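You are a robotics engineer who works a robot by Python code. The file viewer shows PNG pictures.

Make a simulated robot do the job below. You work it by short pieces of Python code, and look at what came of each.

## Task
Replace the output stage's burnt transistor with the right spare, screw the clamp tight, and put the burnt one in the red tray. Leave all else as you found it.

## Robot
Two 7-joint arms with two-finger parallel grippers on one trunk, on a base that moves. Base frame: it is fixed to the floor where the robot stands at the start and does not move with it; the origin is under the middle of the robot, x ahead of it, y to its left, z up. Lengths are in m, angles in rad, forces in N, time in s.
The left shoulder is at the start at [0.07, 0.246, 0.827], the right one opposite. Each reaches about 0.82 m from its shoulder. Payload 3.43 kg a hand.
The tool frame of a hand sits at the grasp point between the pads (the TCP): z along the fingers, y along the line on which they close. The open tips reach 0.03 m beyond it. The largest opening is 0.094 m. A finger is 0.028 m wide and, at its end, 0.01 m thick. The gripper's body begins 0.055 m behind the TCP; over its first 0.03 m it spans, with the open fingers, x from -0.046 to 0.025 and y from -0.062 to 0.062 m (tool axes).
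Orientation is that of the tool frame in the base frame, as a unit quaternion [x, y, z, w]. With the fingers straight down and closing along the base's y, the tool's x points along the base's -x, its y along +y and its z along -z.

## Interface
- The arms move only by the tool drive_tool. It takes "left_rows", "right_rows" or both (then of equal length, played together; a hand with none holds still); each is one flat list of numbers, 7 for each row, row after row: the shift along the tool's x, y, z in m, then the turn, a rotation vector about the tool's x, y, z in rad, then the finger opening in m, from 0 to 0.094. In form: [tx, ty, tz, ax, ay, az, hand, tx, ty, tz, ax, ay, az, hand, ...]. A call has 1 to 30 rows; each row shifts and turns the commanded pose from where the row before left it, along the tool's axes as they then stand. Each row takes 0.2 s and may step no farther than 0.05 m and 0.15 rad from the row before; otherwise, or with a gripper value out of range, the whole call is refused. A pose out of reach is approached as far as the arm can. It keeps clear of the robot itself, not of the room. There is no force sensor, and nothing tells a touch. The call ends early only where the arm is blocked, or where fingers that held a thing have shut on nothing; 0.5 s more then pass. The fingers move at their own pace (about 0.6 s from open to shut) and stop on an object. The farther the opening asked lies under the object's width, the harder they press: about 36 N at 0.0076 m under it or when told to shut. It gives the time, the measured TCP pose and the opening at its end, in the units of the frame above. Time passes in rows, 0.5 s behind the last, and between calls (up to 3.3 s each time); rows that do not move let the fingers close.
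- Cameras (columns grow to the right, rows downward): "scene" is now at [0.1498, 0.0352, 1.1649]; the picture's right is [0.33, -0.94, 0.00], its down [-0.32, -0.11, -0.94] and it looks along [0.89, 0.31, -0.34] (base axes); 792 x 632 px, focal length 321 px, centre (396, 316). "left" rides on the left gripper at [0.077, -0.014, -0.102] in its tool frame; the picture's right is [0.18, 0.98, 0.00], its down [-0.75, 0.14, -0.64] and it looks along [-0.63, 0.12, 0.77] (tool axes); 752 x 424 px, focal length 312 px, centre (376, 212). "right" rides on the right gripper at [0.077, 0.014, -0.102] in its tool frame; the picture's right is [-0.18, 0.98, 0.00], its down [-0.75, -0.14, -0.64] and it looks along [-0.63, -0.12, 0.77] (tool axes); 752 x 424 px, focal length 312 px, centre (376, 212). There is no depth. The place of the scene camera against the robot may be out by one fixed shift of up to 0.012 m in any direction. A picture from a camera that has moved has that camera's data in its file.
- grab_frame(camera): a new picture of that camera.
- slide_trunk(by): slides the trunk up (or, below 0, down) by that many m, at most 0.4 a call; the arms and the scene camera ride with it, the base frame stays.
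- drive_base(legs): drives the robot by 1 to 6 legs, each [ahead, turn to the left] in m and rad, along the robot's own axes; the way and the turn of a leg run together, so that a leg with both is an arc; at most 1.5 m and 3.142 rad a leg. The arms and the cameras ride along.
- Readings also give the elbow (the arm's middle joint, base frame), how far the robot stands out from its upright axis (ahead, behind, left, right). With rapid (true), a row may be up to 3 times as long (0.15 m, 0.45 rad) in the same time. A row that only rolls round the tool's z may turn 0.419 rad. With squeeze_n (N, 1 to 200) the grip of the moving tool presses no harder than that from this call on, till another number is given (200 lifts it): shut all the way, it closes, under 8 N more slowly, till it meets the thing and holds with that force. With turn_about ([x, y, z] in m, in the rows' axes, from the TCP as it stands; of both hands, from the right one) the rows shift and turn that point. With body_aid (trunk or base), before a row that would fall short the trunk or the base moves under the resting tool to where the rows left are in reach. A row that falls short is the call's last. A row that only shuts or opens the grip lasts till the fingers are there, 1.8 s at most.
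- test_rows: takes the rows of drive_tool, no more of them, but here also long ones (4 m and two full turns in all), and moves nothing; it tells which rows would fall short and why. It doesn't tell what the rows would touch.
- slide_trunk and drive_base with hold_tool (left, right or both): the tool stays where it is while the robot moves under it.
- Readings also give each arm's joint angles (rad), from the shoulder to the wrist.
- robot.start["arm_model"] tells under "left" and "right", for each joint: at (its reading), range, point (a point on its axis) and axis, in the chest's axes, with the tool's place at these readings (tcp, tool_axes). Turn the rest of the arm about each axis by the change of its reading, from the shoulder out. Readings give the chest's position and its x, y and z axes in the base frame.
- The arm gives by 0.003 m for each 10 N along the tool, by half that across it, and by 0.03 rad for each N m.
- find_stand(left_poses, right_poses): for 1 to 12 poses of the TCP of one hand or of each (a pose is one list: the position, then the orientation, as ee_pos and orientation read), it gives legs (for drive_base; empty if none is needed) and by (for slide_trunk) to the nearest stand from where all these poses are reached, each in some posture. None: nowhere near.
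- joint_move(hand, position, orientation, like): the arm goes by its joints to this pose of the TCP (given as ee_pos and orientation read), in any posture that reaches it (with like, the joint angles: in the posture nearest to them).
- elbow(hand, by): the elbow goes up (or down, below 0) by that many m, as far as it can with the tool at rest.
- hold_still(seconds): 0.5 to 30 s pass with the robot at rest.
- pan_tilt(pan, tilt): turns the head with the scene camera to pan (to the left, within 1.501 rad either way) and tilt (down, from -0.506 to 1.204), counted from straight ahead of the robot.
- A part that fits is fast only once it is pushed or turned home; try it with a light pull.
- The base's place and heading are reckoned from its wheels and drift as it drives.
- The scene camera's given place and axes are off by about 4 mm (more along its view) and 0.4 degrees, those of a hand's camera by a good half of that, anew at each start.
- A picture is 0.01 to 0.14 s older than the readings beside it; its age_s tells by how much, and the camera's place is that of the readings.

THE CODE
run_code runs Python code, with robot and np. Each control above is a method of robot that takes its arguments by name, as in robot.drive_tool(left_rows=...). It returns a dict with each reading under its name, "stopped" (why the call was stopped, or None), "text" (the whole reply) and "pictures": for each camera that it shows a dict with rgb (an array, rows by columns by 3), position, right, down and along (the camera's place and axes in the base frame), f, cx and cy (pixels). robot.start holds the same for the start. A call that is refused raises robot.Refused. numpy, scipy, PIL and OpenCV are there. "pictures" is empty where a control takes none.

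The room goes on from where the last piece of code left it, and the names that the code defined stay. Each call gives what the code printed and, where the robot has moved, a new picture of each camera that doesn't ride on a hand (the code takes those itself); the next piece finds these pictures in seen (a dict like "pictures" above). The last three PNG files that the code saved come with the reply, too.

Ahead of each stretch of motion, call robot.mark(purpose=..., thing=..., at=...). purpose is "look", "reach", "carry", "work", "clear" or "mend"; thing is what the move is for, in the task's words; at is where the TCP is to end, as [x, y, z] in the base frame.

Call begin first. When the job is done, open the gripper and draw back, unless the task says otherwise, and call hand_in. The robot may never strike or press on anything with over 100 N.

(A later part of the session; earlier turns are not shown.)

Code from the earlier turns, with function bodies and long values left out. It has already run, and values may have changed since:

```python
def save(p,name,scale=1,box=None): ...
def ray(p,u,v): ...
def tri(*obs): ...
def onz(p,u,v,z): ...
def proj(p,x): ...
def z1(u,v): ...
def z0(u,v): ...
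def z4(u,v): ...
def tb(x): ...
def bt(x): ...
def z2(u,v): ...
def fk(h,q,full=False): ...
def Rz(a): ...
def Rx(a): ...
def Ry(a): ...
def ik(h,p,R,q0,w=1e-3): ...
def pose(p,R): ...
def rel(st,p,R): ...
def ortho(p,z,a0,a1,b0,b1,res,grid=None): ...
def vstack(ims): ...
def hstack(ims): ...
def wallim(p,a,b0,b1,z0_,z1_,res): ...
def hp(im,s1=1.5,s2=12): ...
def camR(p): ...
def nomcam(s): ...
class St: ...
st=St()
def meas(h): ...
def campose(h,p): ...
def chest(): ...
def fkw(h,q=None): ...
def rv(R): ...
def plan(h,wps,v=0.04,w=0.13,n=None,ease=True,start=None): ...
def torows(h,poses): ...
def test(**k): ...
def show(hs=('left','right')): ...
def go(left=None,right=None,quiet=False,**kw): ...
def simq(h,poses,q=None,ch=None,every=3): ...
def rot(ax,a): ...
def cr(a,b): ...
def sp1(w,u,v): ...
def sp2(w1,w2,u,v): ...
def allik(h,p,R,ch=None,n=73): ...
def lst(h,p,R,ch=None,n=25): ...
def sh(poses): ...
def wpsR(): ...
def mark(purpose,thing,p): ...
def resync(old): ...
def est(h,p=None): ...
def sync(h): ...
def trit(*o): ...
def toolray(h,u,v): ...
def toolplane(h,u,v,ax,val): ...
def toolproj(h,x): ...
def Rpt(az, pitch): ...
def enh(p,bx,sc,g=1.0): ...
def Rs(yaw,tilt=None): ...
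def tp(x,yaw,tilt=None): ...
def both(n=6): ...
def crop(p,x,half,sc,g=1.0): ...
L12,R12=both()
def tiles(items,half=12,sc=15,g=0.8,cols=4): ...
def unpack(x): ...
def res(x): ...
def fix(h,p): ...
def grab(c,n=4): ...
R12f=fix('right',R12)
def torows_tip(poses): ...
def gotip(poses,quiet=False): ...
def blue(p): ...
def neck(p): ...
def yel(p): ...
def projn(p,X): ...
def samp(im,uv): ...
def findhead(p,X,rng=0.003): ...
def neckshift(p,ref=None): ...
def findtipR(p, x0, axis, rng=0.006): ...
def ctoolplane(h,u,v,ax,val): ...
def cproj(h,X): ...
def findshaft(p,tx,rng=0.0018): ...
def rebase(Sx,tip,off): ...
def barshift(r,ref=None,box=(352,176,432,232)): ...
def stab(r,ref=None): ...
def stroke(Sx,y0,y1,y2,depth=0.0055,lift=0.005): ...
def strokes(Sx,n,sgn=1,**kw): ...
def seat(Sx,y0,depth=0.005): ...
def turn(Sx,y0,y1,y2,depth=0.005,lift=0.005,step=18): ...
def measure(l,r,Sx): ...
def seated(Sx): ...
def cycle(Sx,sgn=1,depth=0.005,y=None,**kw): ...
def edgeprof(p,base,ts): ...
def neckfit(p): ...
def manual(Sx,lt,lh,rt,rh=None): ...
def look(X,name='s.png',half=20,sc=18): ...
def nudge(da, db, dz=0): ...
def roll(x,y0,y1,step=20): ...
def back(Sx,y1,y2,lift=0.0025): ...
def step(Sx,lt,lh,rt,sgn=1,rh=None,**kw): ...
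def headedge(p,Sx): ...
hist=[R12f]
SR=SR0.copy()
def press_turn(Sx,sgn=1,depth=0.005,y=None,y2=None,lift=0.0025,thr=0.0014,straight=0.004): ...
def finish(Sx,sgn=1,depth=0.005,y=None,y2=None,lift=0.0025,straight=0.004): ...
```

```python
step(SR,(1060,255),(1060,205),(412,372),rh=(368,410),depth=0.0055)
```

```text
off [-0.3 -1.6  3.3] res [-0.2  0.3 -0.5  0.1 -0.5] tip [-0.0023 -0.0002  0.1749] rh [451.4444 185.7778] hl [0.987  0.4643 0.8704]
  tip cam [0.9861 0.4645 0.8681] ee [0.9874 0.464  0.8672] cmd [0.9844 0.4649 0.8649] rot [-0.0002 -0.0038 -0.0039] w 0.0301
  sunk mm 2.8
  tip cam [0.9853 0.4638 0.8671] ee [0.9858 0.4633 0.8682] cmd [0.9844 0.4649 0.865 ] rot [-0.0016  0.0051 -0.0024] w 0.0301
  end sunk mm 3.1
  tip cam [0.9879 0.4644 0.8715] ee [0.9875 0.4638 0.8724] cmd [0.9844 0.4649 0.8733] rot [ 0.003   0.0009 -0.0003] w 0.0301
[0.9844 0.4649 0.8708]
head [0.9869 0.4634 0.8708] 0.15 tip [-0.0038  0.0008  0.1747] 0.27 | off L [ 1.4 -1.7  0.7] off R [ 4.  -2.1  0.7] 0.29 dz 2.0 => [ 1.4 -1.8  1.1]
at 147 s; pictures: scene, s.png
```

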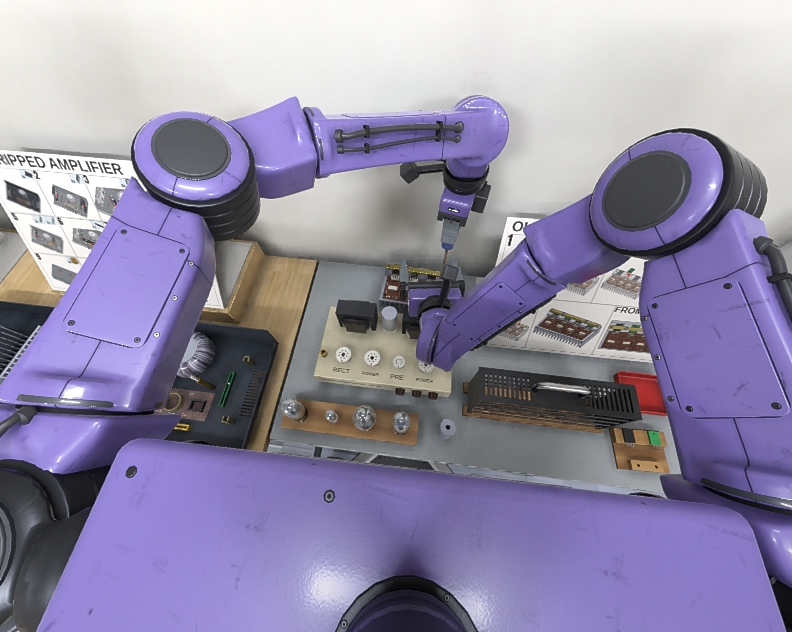

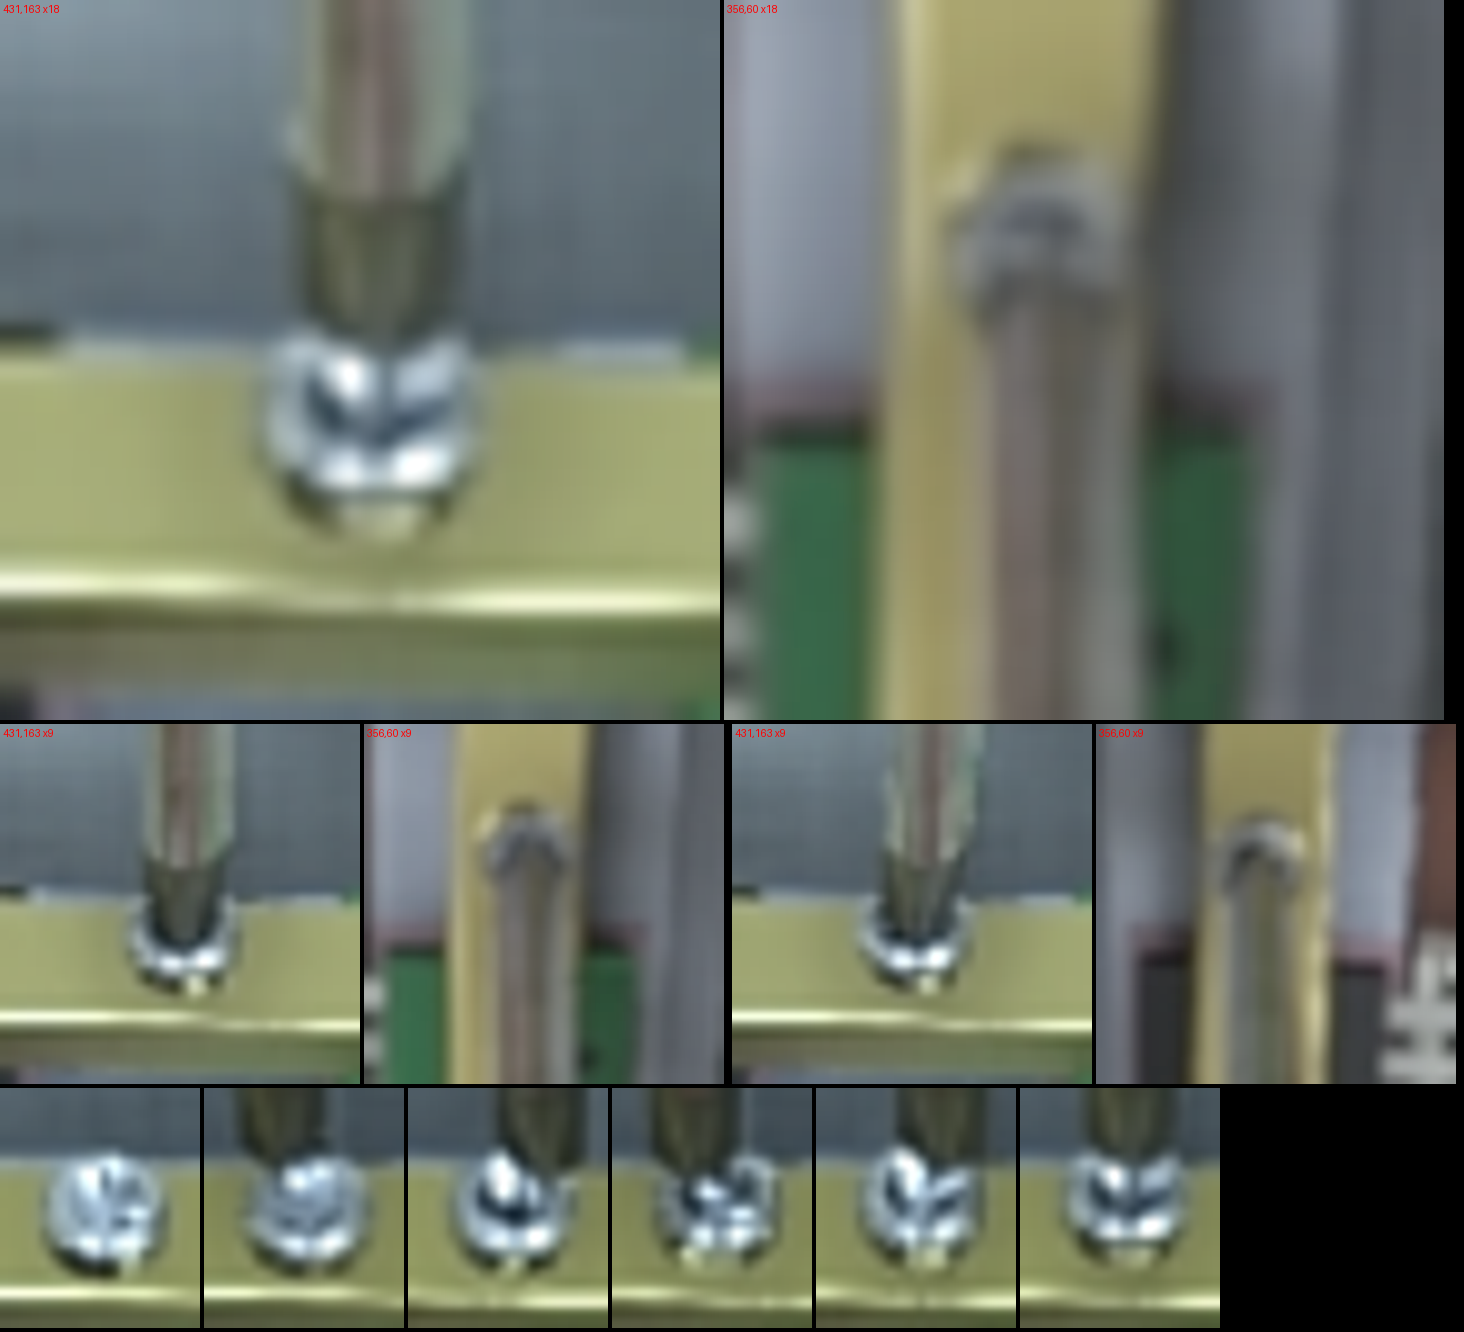

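```python
st.rise=0.00045
step(SR,(1052,270),(1037,238),(383,375),rh=(368,404),depth=0.0055)
```

```text
off [ 0.6 -0.6  1.2] res [-0.  -0.7 -0.2 -0.2  0.1] tip [-0.002  -0.0006  0.1741] rh [451.4444 185.4444] hl [0.9868 0.4642 0.8708]
  tip cam [0.9859 0.4651 0.868 ] ee [0.9871 0.4644 0.8677] cmd [0.9844 0.4649 0.8653] rot [ 0.0018 -0.0018  0.0022] w 0.0301
  sunk mm 2.9
  tip cam [0.9854 0.4626 0.8691] ee [0.9862 0.463  0.8688] cmd [0.9844 0.4649 0.8653] rot [-0.0011  0.0003 -0.002 ] w 0.0301
  end sunk mm 2.3
  tip cam [0.9854 0.465  0.873 ] ee [0.9869 0.4636 0.8746] cmd [0.9844 0.4649 0.8737] rot [0.0034 0.0064 0.0072] w 0.0301
[0.9844 0.4649 0.8712]
head [0.9851 0.4647 0.8712] 0.16 tip [ 0.0011 -0.      0.1747] 0.27 | off L [1.1 3.  1.8] off R [3.2 2.7 1.8] 0.36 dz 1.3 => [1.1 2.8 2.6]
at 154 s; pictures: scene, s.png
```

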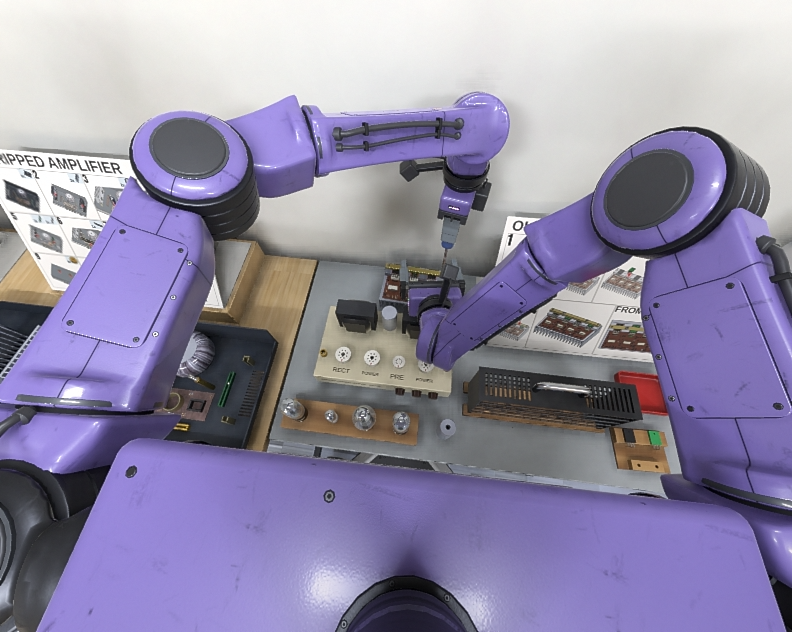

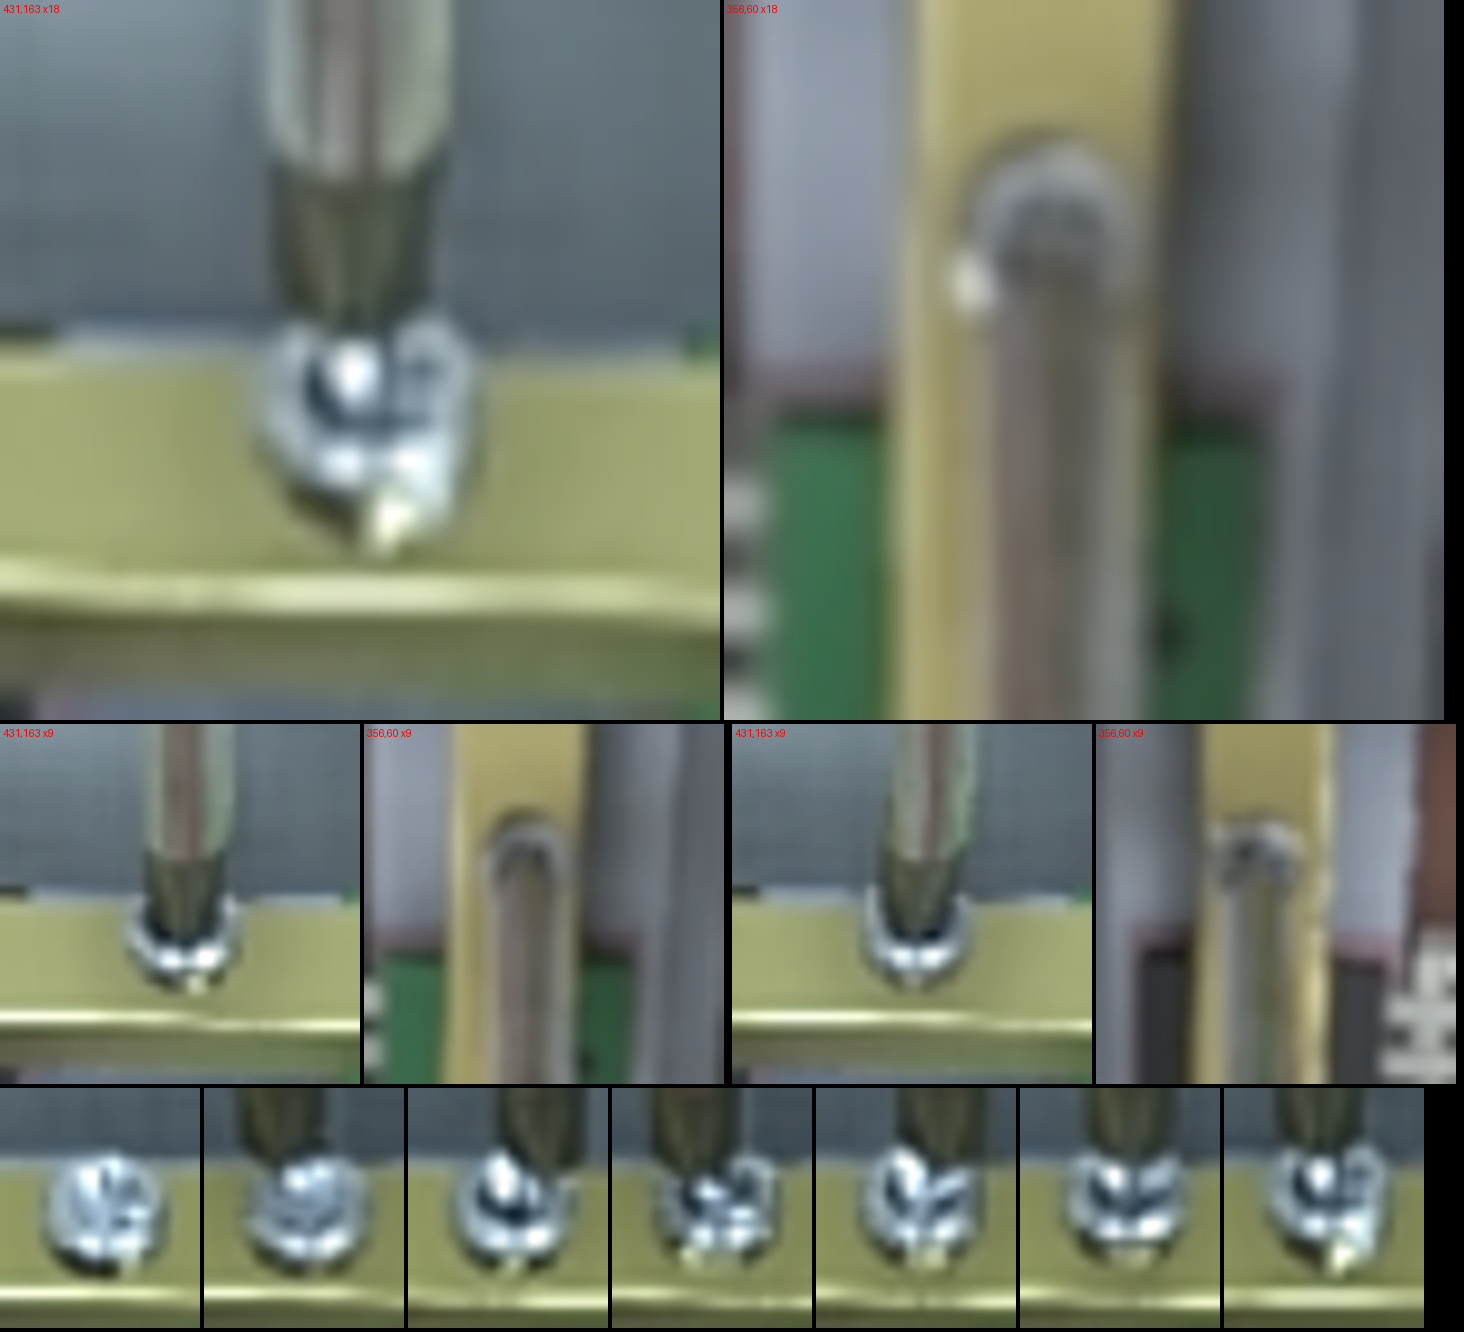

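```python
step(SR,(1054,265),(1052,232),(357,357),rh=(368,398),depth=0.0055)
```

```text
off [-0.1  0.4  2.9] res [ 0.  -1.5 -0.1 -0.4  0.4] tip [-0.0011 -0.0006  0.1736] rh [451.4444 185.1111] hl [0.9852 0.4651 0.8712]
  tip cam [0.9862 0.4635 0.8682] ee [0.987  0.4639 0.8695] cmd [0.9844 0.4649 0.8657] rot [ 0.0004 -0.0007 -0.0039] w 0.0301
  sunk mm 2.4
  tip cam [0.9855 0.4625 0.8689] ee [0.9854 0.4631 0.8679] cmd [0.9844 0.4649 0.8658] rot [-0.0025  0.0089 -0.0065] w 0.0301
  end sunk mm 3.3
  tip cam [0.9833 0.4657 0.8738] ee [0.9862 0.4659 0.8745] cmd [0.9844 0.4649 0.8742] rot [0.001  0.0054 0.0045] w 0.0301
[0.9844 0.4649 0.8717]
head [0.985  0.4645 0.8717] 0.16 tip [-0.0019  0.0024  0.1747] 0.26 | off L [ 1.2 -0.3  2.3] off R [-0.3  0.2  2.1] 0.34 dz -3.6 => [1.1 0.1 2.7]
at 160 s; pictures: scene, s.png
```

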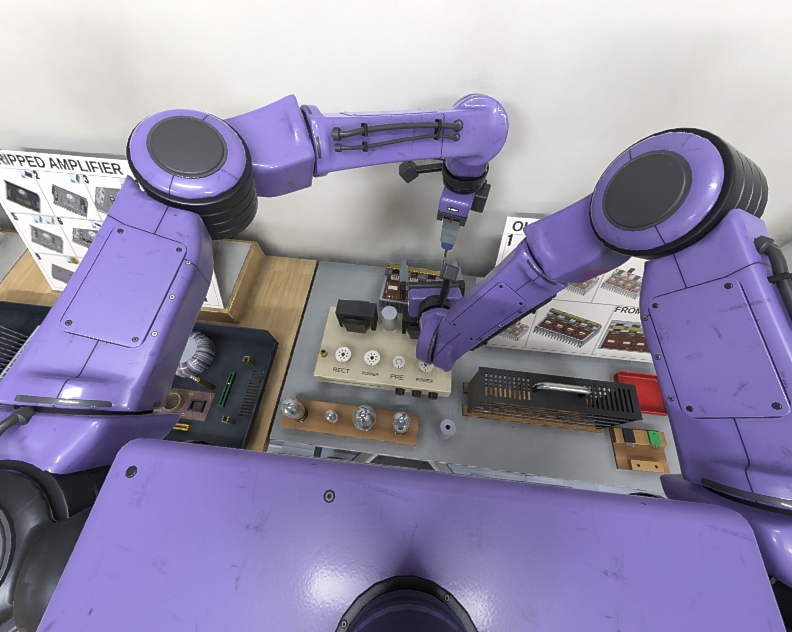

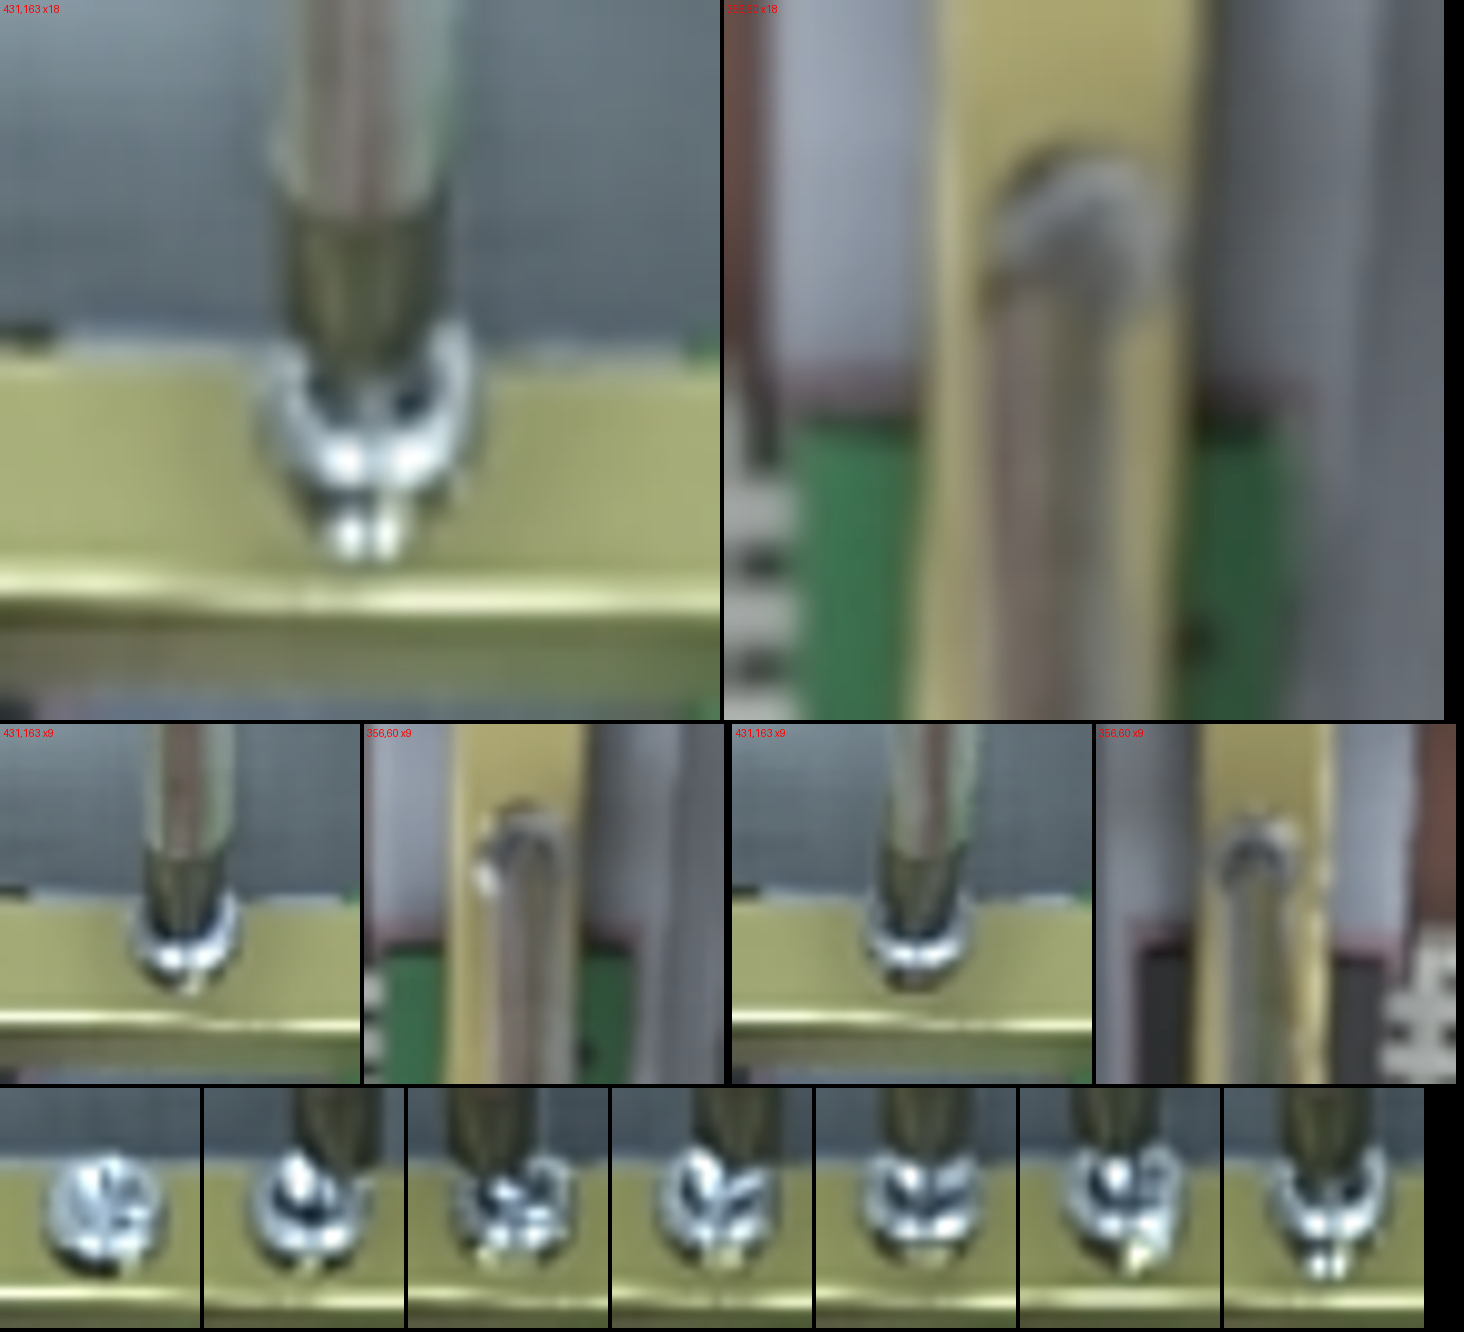

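```python
print(proj(R12f,bt(SR+[0,0,.001]))-proj(R12f,bt(SR)))
step(SR,(1055,272),(1082,238),(364,395),rh=(368,394),depth=0.0055)
```

```text
[ 0.0394 -0.8266]
off [-1.5  0.2  2.4] res [-0.2 -1.3 -0.5 -0.3 -0. ] tip [-0.0017 -0.0005  0.1744] rh [451.4444 184.8889] hl [0.9847 0.4651 0.8717]
  tip cam [0.9866 0.4647 0.8681] ee [0.9865 0.4643 0.8693] cmd [0.9844 0.4649 0.8662] rot [-0.0005 -0.0014  0.003 ] w 0.0301
  sunk mm 3.0
  tip cam [0.9854 0.4635 0.8691] ee [0.9864 0.4629 0.8686] cmd [0.9844 0.4649 0.8662] rot [-0.0012  0.0051 -0.0004] w 0.0301
  end sunk mm 3.3
  tip cam [0.9869 0.4633 0.8754] ee [0.9877 0.4626 0.8752] cmd [0.9844 0.4649 0.8746] rot [0.0027 0.0029 0.0042] w 0.0301
[0.9844 0.4649 0.8721]
head [0.9856 0.4627 0.8721] 0.14 tip [-0.0026  0.0005  0.1747] 0.26 | off L [ 2.1 -0.5  3.3] off R [ 3.8 -0.7  3.3] 0.36 dz 0.8 => [ 2.1 -0.6  3.2]
at 166 s; pictures: scene, s.png
```

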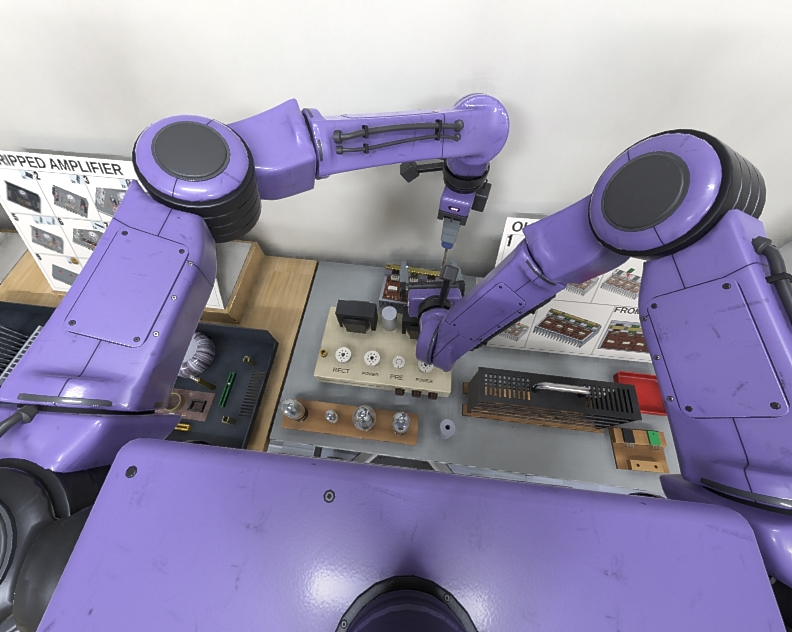

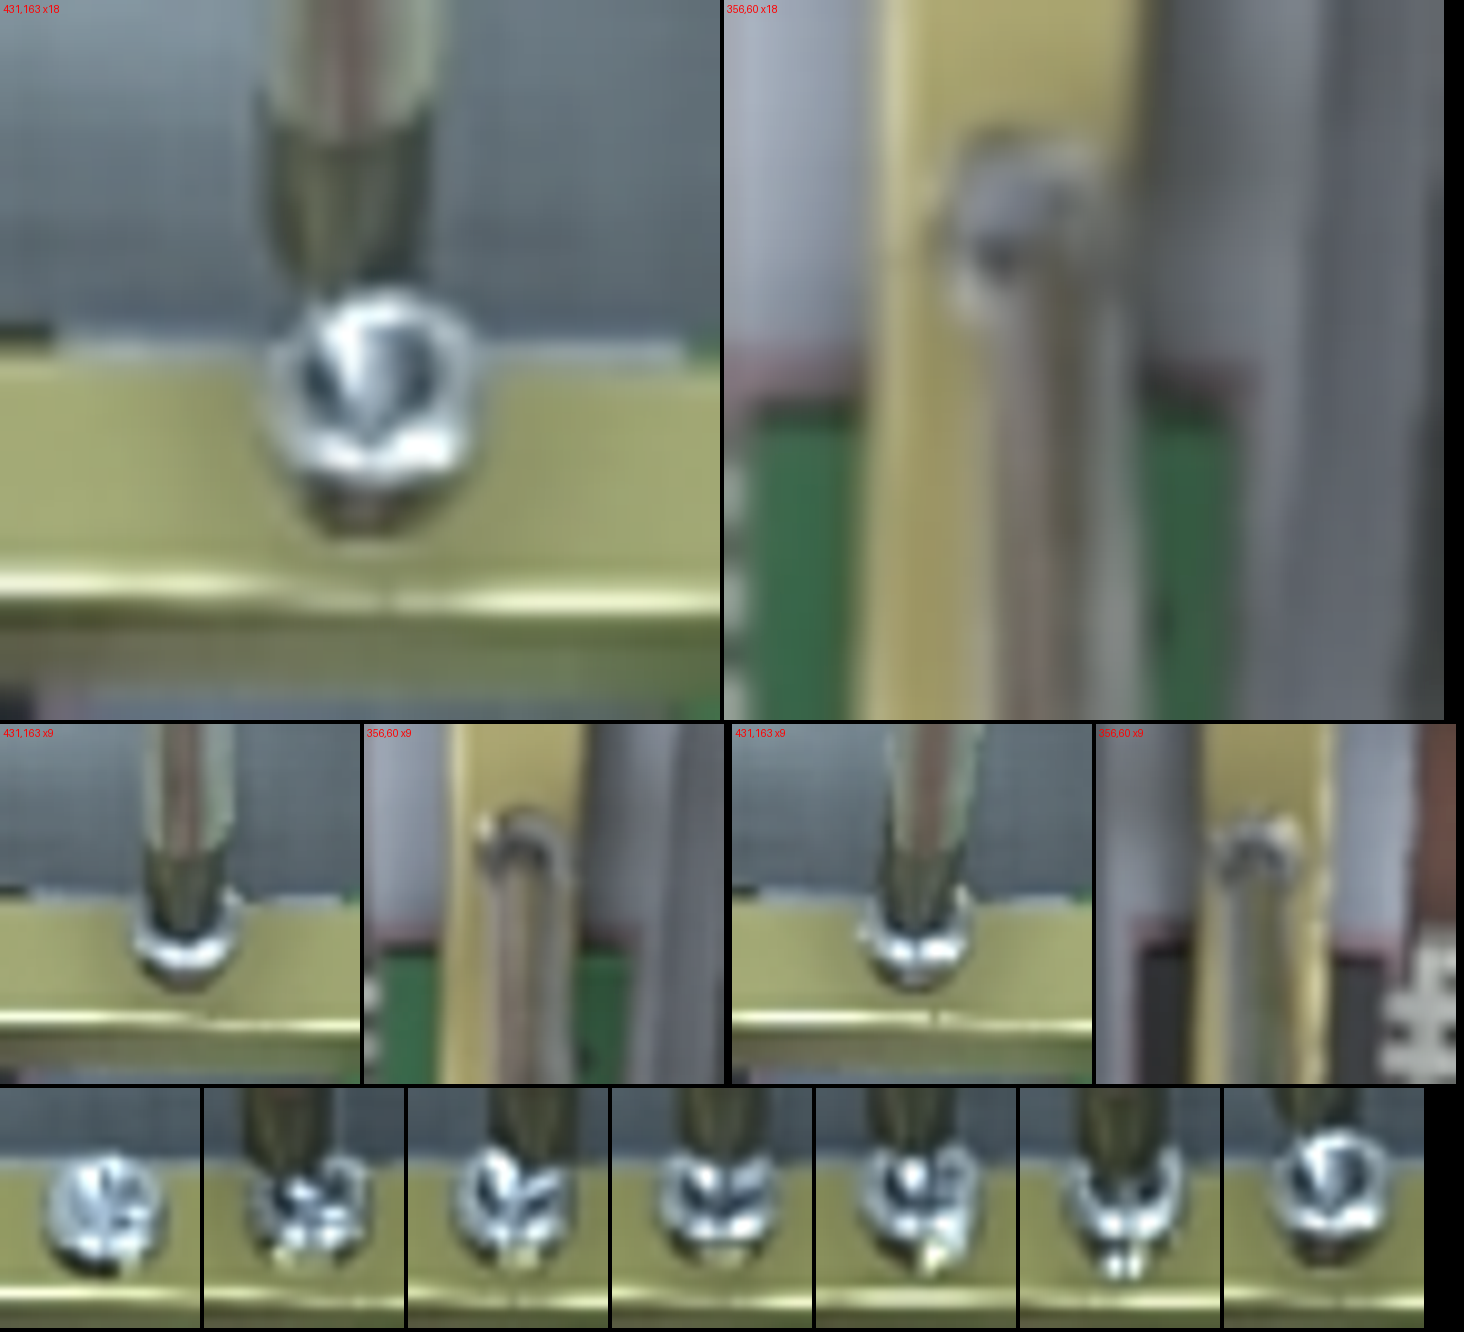

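```python
SR[2]=0.8723
step(SR,(1054,262),(1022,228),(349,318),rh=(370,385),depth=0.0055)
```

```text
off [1.3 0.7 3.1] res [-0.2 -1.9 -0.6 -0.5  0.1] tip [-0.001  -0.0007  0.1747] rh [451.5556 184.3889] hl [0.9855 0.4632 0.8723]
  tip cam [0.9867 0.4627 0.8692] ee [0.9872 0.4632 0.8698] cmd [0.9844 0.4649 0.8668] rot [ 0.0009 -0.0056 -0.0025] w 0.0301
  sunk mm 2.8
  tip cam [0.9852 0.4621 0.8689] ee [0.9863 0.4628 0.8703] cmd [0.9844 0.4649 0.8668] rot [-0.0086  0.0053 -0.0016] w 0.0299
  end sunk mm 3.1
  tip cam [0.9847 0.4642 0.8727] ee [0.9863 0.4645 0.875 ] cmd [0.9844 0.4649 0.8752] rot [0.0068 0.0089 0.003 ] w 0.0302
[0.9844 0.4649 0.8727]
head [0.9852 0.4644 0.8727] 0.17 tip [-0.0032  0.0009  0.1747] 0.26 | off L [ 0.5 -2.3  0. ] off R [ 3.1 -2.7 -0. ] 0.38 dz 2.1 => [ 0.5 -2.5  1.1]
at 173 s; pictures: scene, s.png
```

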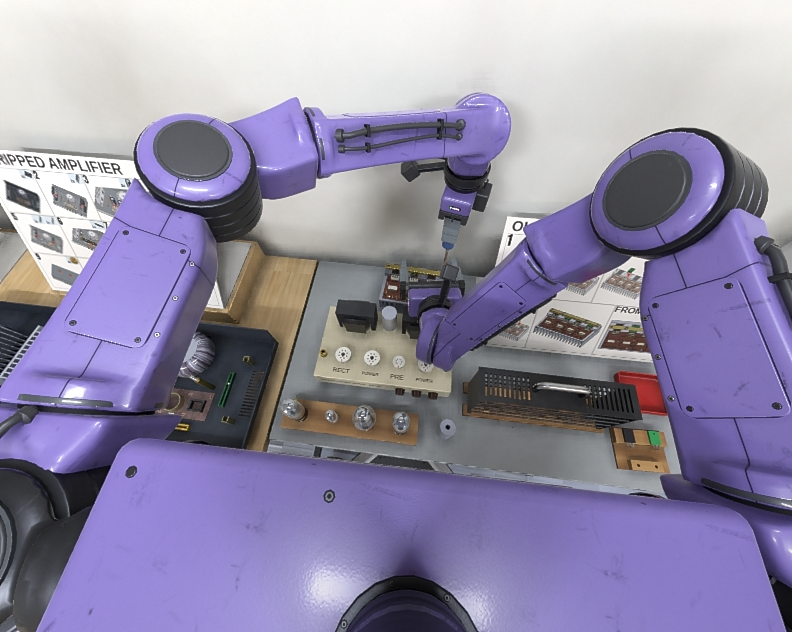

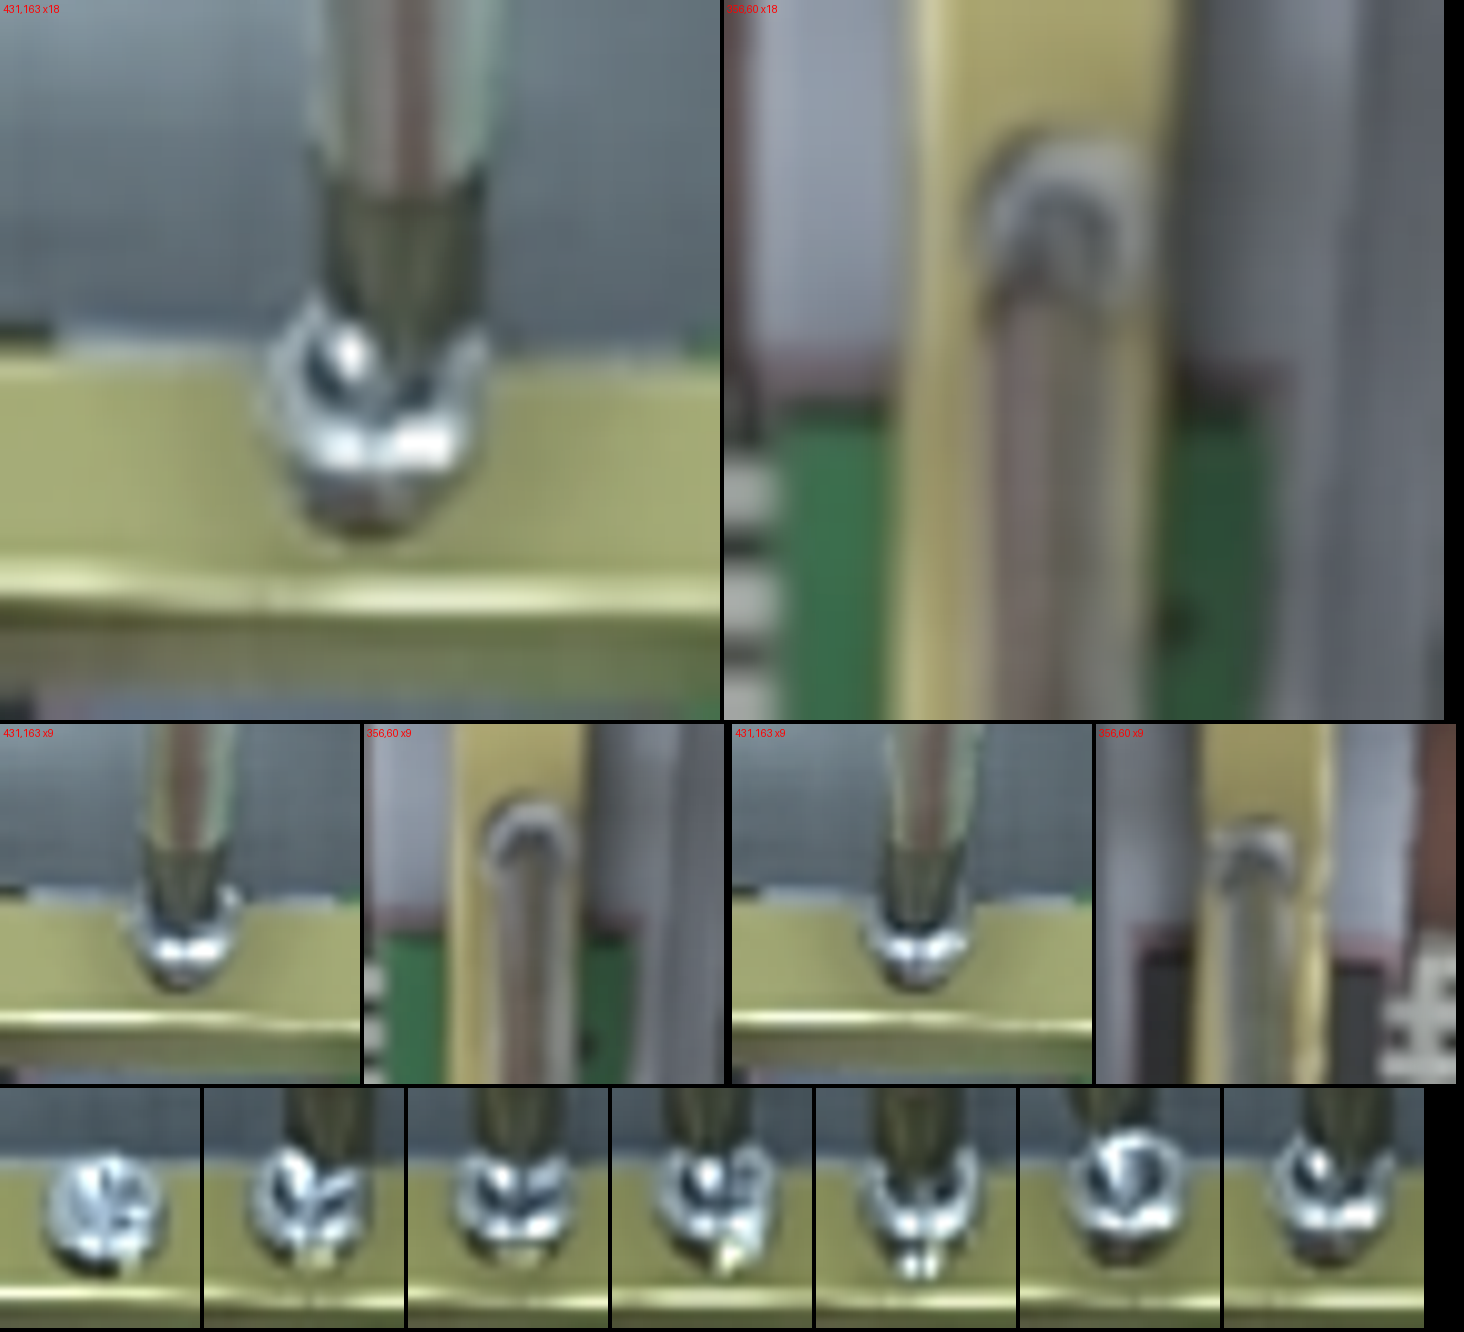

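```python
def aim(Sx,lt,lh,rt,rh=None):
    c=proj(R12f,bt([Sx[0],Sx[1],0.8695]));u,v=int(round(c[0]))-20,int(round(c[1]))-24
    fl_=lambda q:np.array([356+(q[0]-724)/18,60+q[1]/18]);fr_=lambda q:np.array([u+q[0]/18,v+q[1]/18])
    tip,off=manual(Sx,fl_(lt),fl_(lh),fr_(rt),None if rh is None else fr_(rh));rebase(Sx,(tip+st.tip)/2,off)
prevEnd=st.Rend
aim(SR,(1053,270),(1064,222),(403,378),(372,380))
X=SR+[0,0,-0.0055]
gotip([tp(SR+[0,0,0.001],-102),tp(SR+[0,0,-0.002],-102),tp(X,-102)],quiet=True)
look(SR);print(SR[2]-st.zt);r0=st.R
assert SR[2]-st.zt>0.0014
gotip(roll(X,-102,78,18),quiet=True);look(SR,None)
hstack([enh(stab(p),(439,167,463,199),20,1.0) for p in (prevEnd,r0,st.R)]).save('s.png')
```

```text
off [-0.6 -1.2  1.1] res [-0.1 -0.9 -0.2 -0.2  0.1] tip [-0.0017 -0.0006  0.1735] rh [451.6667 184.1111] hl [0.9852 0.4648 0.8727]
  tip cam [0.9874 0.4648 0.8686] ee [0.9874 0.4656 0.8697] cmd [0.9844 0.4649 0.8672] rot [ 0.0061  0.0065 -0.0017] w 0.0298
0.0035933092697779667
  tip cam [0.9857 0.4638 0.8699] ee [0.9868 0.4636 0.8689] cmd [0.9844 0.4649 0.8672] rot [-0.004   0.0089  0.0025] w 0.0298
at 176 s; pictures: scene, s.png
```

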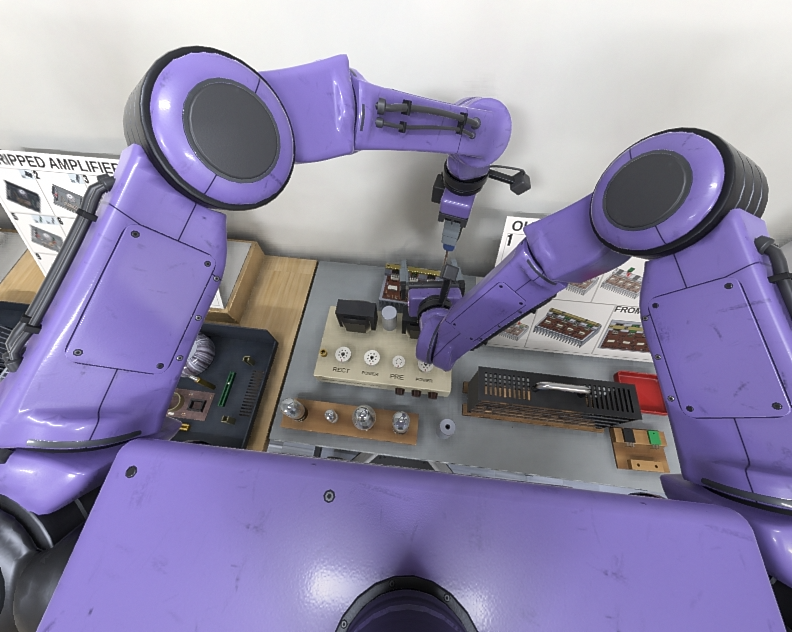

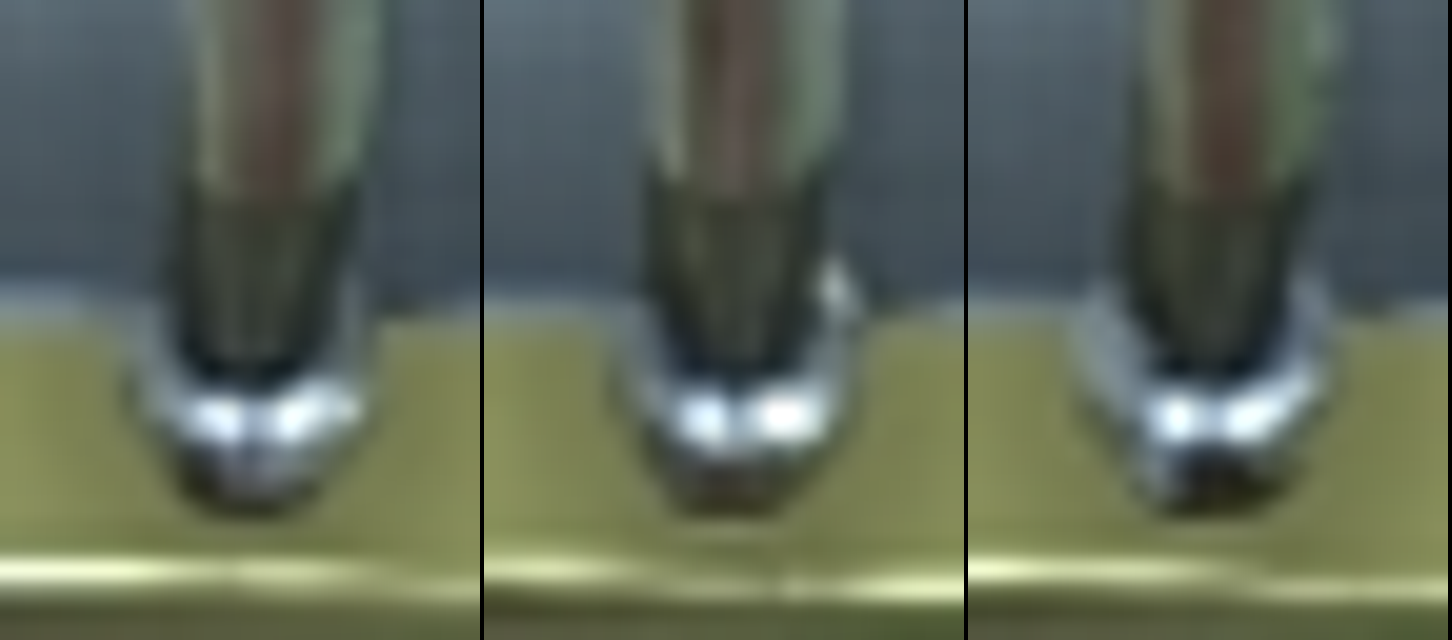

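```python
SR[2]=0.8726;histR=hist;obs_pose=(st.cmd['right'],list(st.r['right_joint angles']))
st.tip=np.array([-0.0015,-0.0006,0.1747])
BY=-0.064
def Rr_s(pitch,rl,az=BY): return Rpt(az,pitch)@Rz(rl)
RS=Rr_s(np.pi/2-0.1,np.pi);print(RS)
hold=np.array([-0.002,0,0.0255])   # head top in the right tool frame
SRw=np.array([0.9855,0.4643,0.8726]);SLw=np.array([0.991,0.5515,0.8726])
a=[tp(SR+[0,0,0.003],78),tp(SR+[0,0,0.015],78)]
a+=plan('left',[tp([0.987,0.55,0.905],50),tp([0.975,0.66,0.89],15,0.03),tp([0.965,0.70,0.828],-10,0.0)],start=a[-1][:2],v=0.04,w=0.14)
b=plan('right',[([0.915,0.48,0.985],Rr_s(0.75,0.9,0.2),0.05),([0.93,0.47,0.98],Rr_s(1.2,2.0,0.1),0.03),(SRw+[0,0,0.025]-RS@hold,RS,0.022)],w=0.14)
b=[(*st.cmd['right'],0.094)]*5+b
print(len(a),len(b));print(max(np.linalg.norm(np.array(torows('right',b)).reshape(-1,7)[:,3:6],axis=1)),max(np.linalg.norm(np.array(torows('left',a)).reshape(-1,7)[:,3:6],axis=1)))
aa=a+[a[-1]]*(len(b)-len(a));idx=list(range(1,len(b),2))+[len(b)-1]
test(left=[aa[i] for i in idx],right=[b[i] for i in idx]);simq('right',b,every=4)
for i in range(0,len(b),2): print(i,aa[i][0],(aa[i][0]+aa[i][1]@[.095,-.014,-.11]).round(3),(b[i][0]+b[i][1]@[.095,.014,-.11]).round(3))
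```

```text
[[-0.993   0.064   0.0996]
 [ 0.0636  0.998  -0.0064]
 [-0.0998 -0.     -0.995 ]]
14 32
0.1364933993576813 0.13983370868749043
every row is in reach
0 [0.9205 0.4978 0.9549] [ 1.91 -0.15  0.54  1.94 -2.34 -1.62  0.02] 0.0 [0.76 0.32 1.32]
4 [0.9205 0.4978 0.9549] [ 1.91 -0.15  0.54  1.94 -2.34 -1.62  0.02] 0.0 [0.76 0.32 1.32]
8 [0.9162 0.4875 0.9754] [ 1.99  0.05  0.68  2.03 -2.27 -1.39  0.12] 0.0 [0.76 0.27 1.34]
12 [0.9151 0.4793 0.985 ] [ 2.    0.26  0.78  2.06 -2.17 -1.14  0.21] 0.0 [0.76 0.21 1.35]
16 [0.9193 0.4743 0.9837] [ 1.97  0.29  0.87  1.96 -1.83 -1.14  0.41] 0.0 [0.76 0.2  1.34]
20 [0.9281 0.4706 0.9807] [ 1.92  0.33  0.94  1.83 -1.52 -1.11  0.58] 0.0 [0.76 0.19 1.33]
24 [0.9416 0.4678 0.9701] [ 1.89  0.28  0.94  1.68 -1.31 -1.14  0.92] 0.0 [0.76 0.21 1.32]
28 [0.964  0.4655 0.9436] [ 1.81  0.21  0.92  1.46 -1.11 -1.15  1.24] 0.0 [0.77 0.23 1.3 ]
31 [0.981  0.4646 0.9228] [ 1.74  0.17  0.91  1.29 -0.98 -1.15  1.41] 0.0 [0.78 0.24 1.28]
0 [0.9713 0.4635 1.0498] [0.958 0.368 1.159] [0.85  0.473 1.08 ]
2 [0.9719 0.4756 1.066 ] [0.951 0.38  1.175] [0.85  0.473 1.08 ]
4 [0.9732 0.5246 1.0775] [0.927 0.437 1.185] [0.85  0.473 1.08 ]
6 [0.9729 0.576  1.0783] [0.905 0.502 1.184] [0.859 0.455 1.092]
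8 [0.9702 0.6308 1.0718] [0.886 0.577 1.179] [0.87  0.431 1.102]
10 [0.9673 0.6704 1.0584] [0.874 0.64  1.166] [0.88  0.407 1.102]
12 [0.9644 0.6964 1.0159] [0.868 0.693 1.125] [0.883 0.387 1.093]
14 [0.9636 0.7009 1.0027] [0.868 0.704 1.113] [0.875 0.38  1.085]
16 [0.9636 0.7009 1.0027] [0.868 0.704 1.113] [0.867 0.376 1.078]
18 [0.9636 0.7009 1.0027] [0.868 0.704 1.113] [0.859 0.376 1.071]
20 [0.9636 0.7009 1.0027] [0.868 0.704 1.113] [0.852 0.379 1.065]
22 [0.9636 0.7009 1.0027] [0.868 0.704 1.113] [0.843 0.391 1.061]
24 [0.9636 0.7009 1.0027] [0.868 0.704 1.113] [0.837 0.411 1.055]
26 [0.9636 0.7009 1.0027] [0.868 0.704 1.113] [0.84  0.433 1.046]
28 [0.9636 0.7009 1.0027] [0.868 0.704 1.113] [0.851 0.457 1.036]
30 [0.9636 0.7009 1.0027] [0.868 0.704 1.113] [0.871 0.48  1.025]
at 176 s; pictures: scene
```

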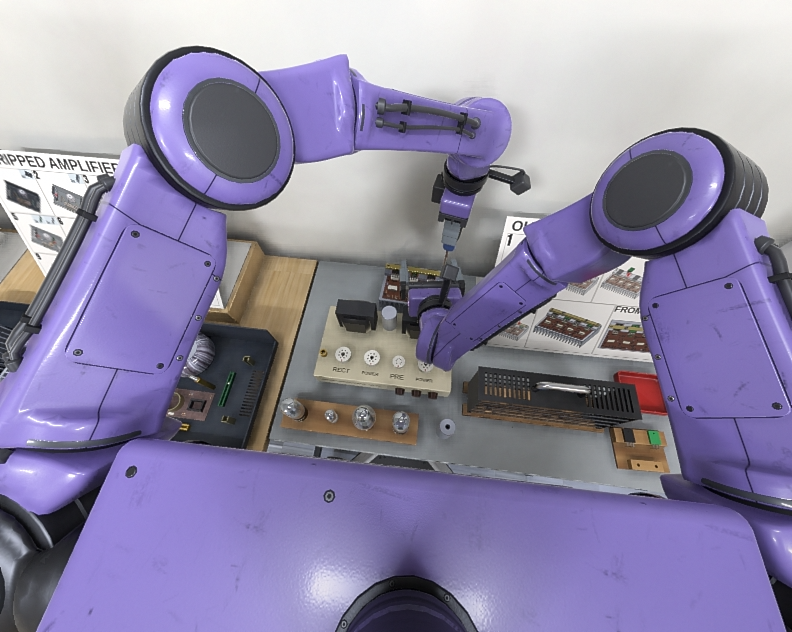

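```python
mark('clear','screwdriver',a[-1][0])
go(left=a[:2],quiet=True)
Rfree=grab('right',8)
vstack([enh(p,(270,150,510,230),6,0.9) for p in (R12,stab(Rfree))]).save('r.png')
```

```text
at 177 s; pictures: scene, r.png
```

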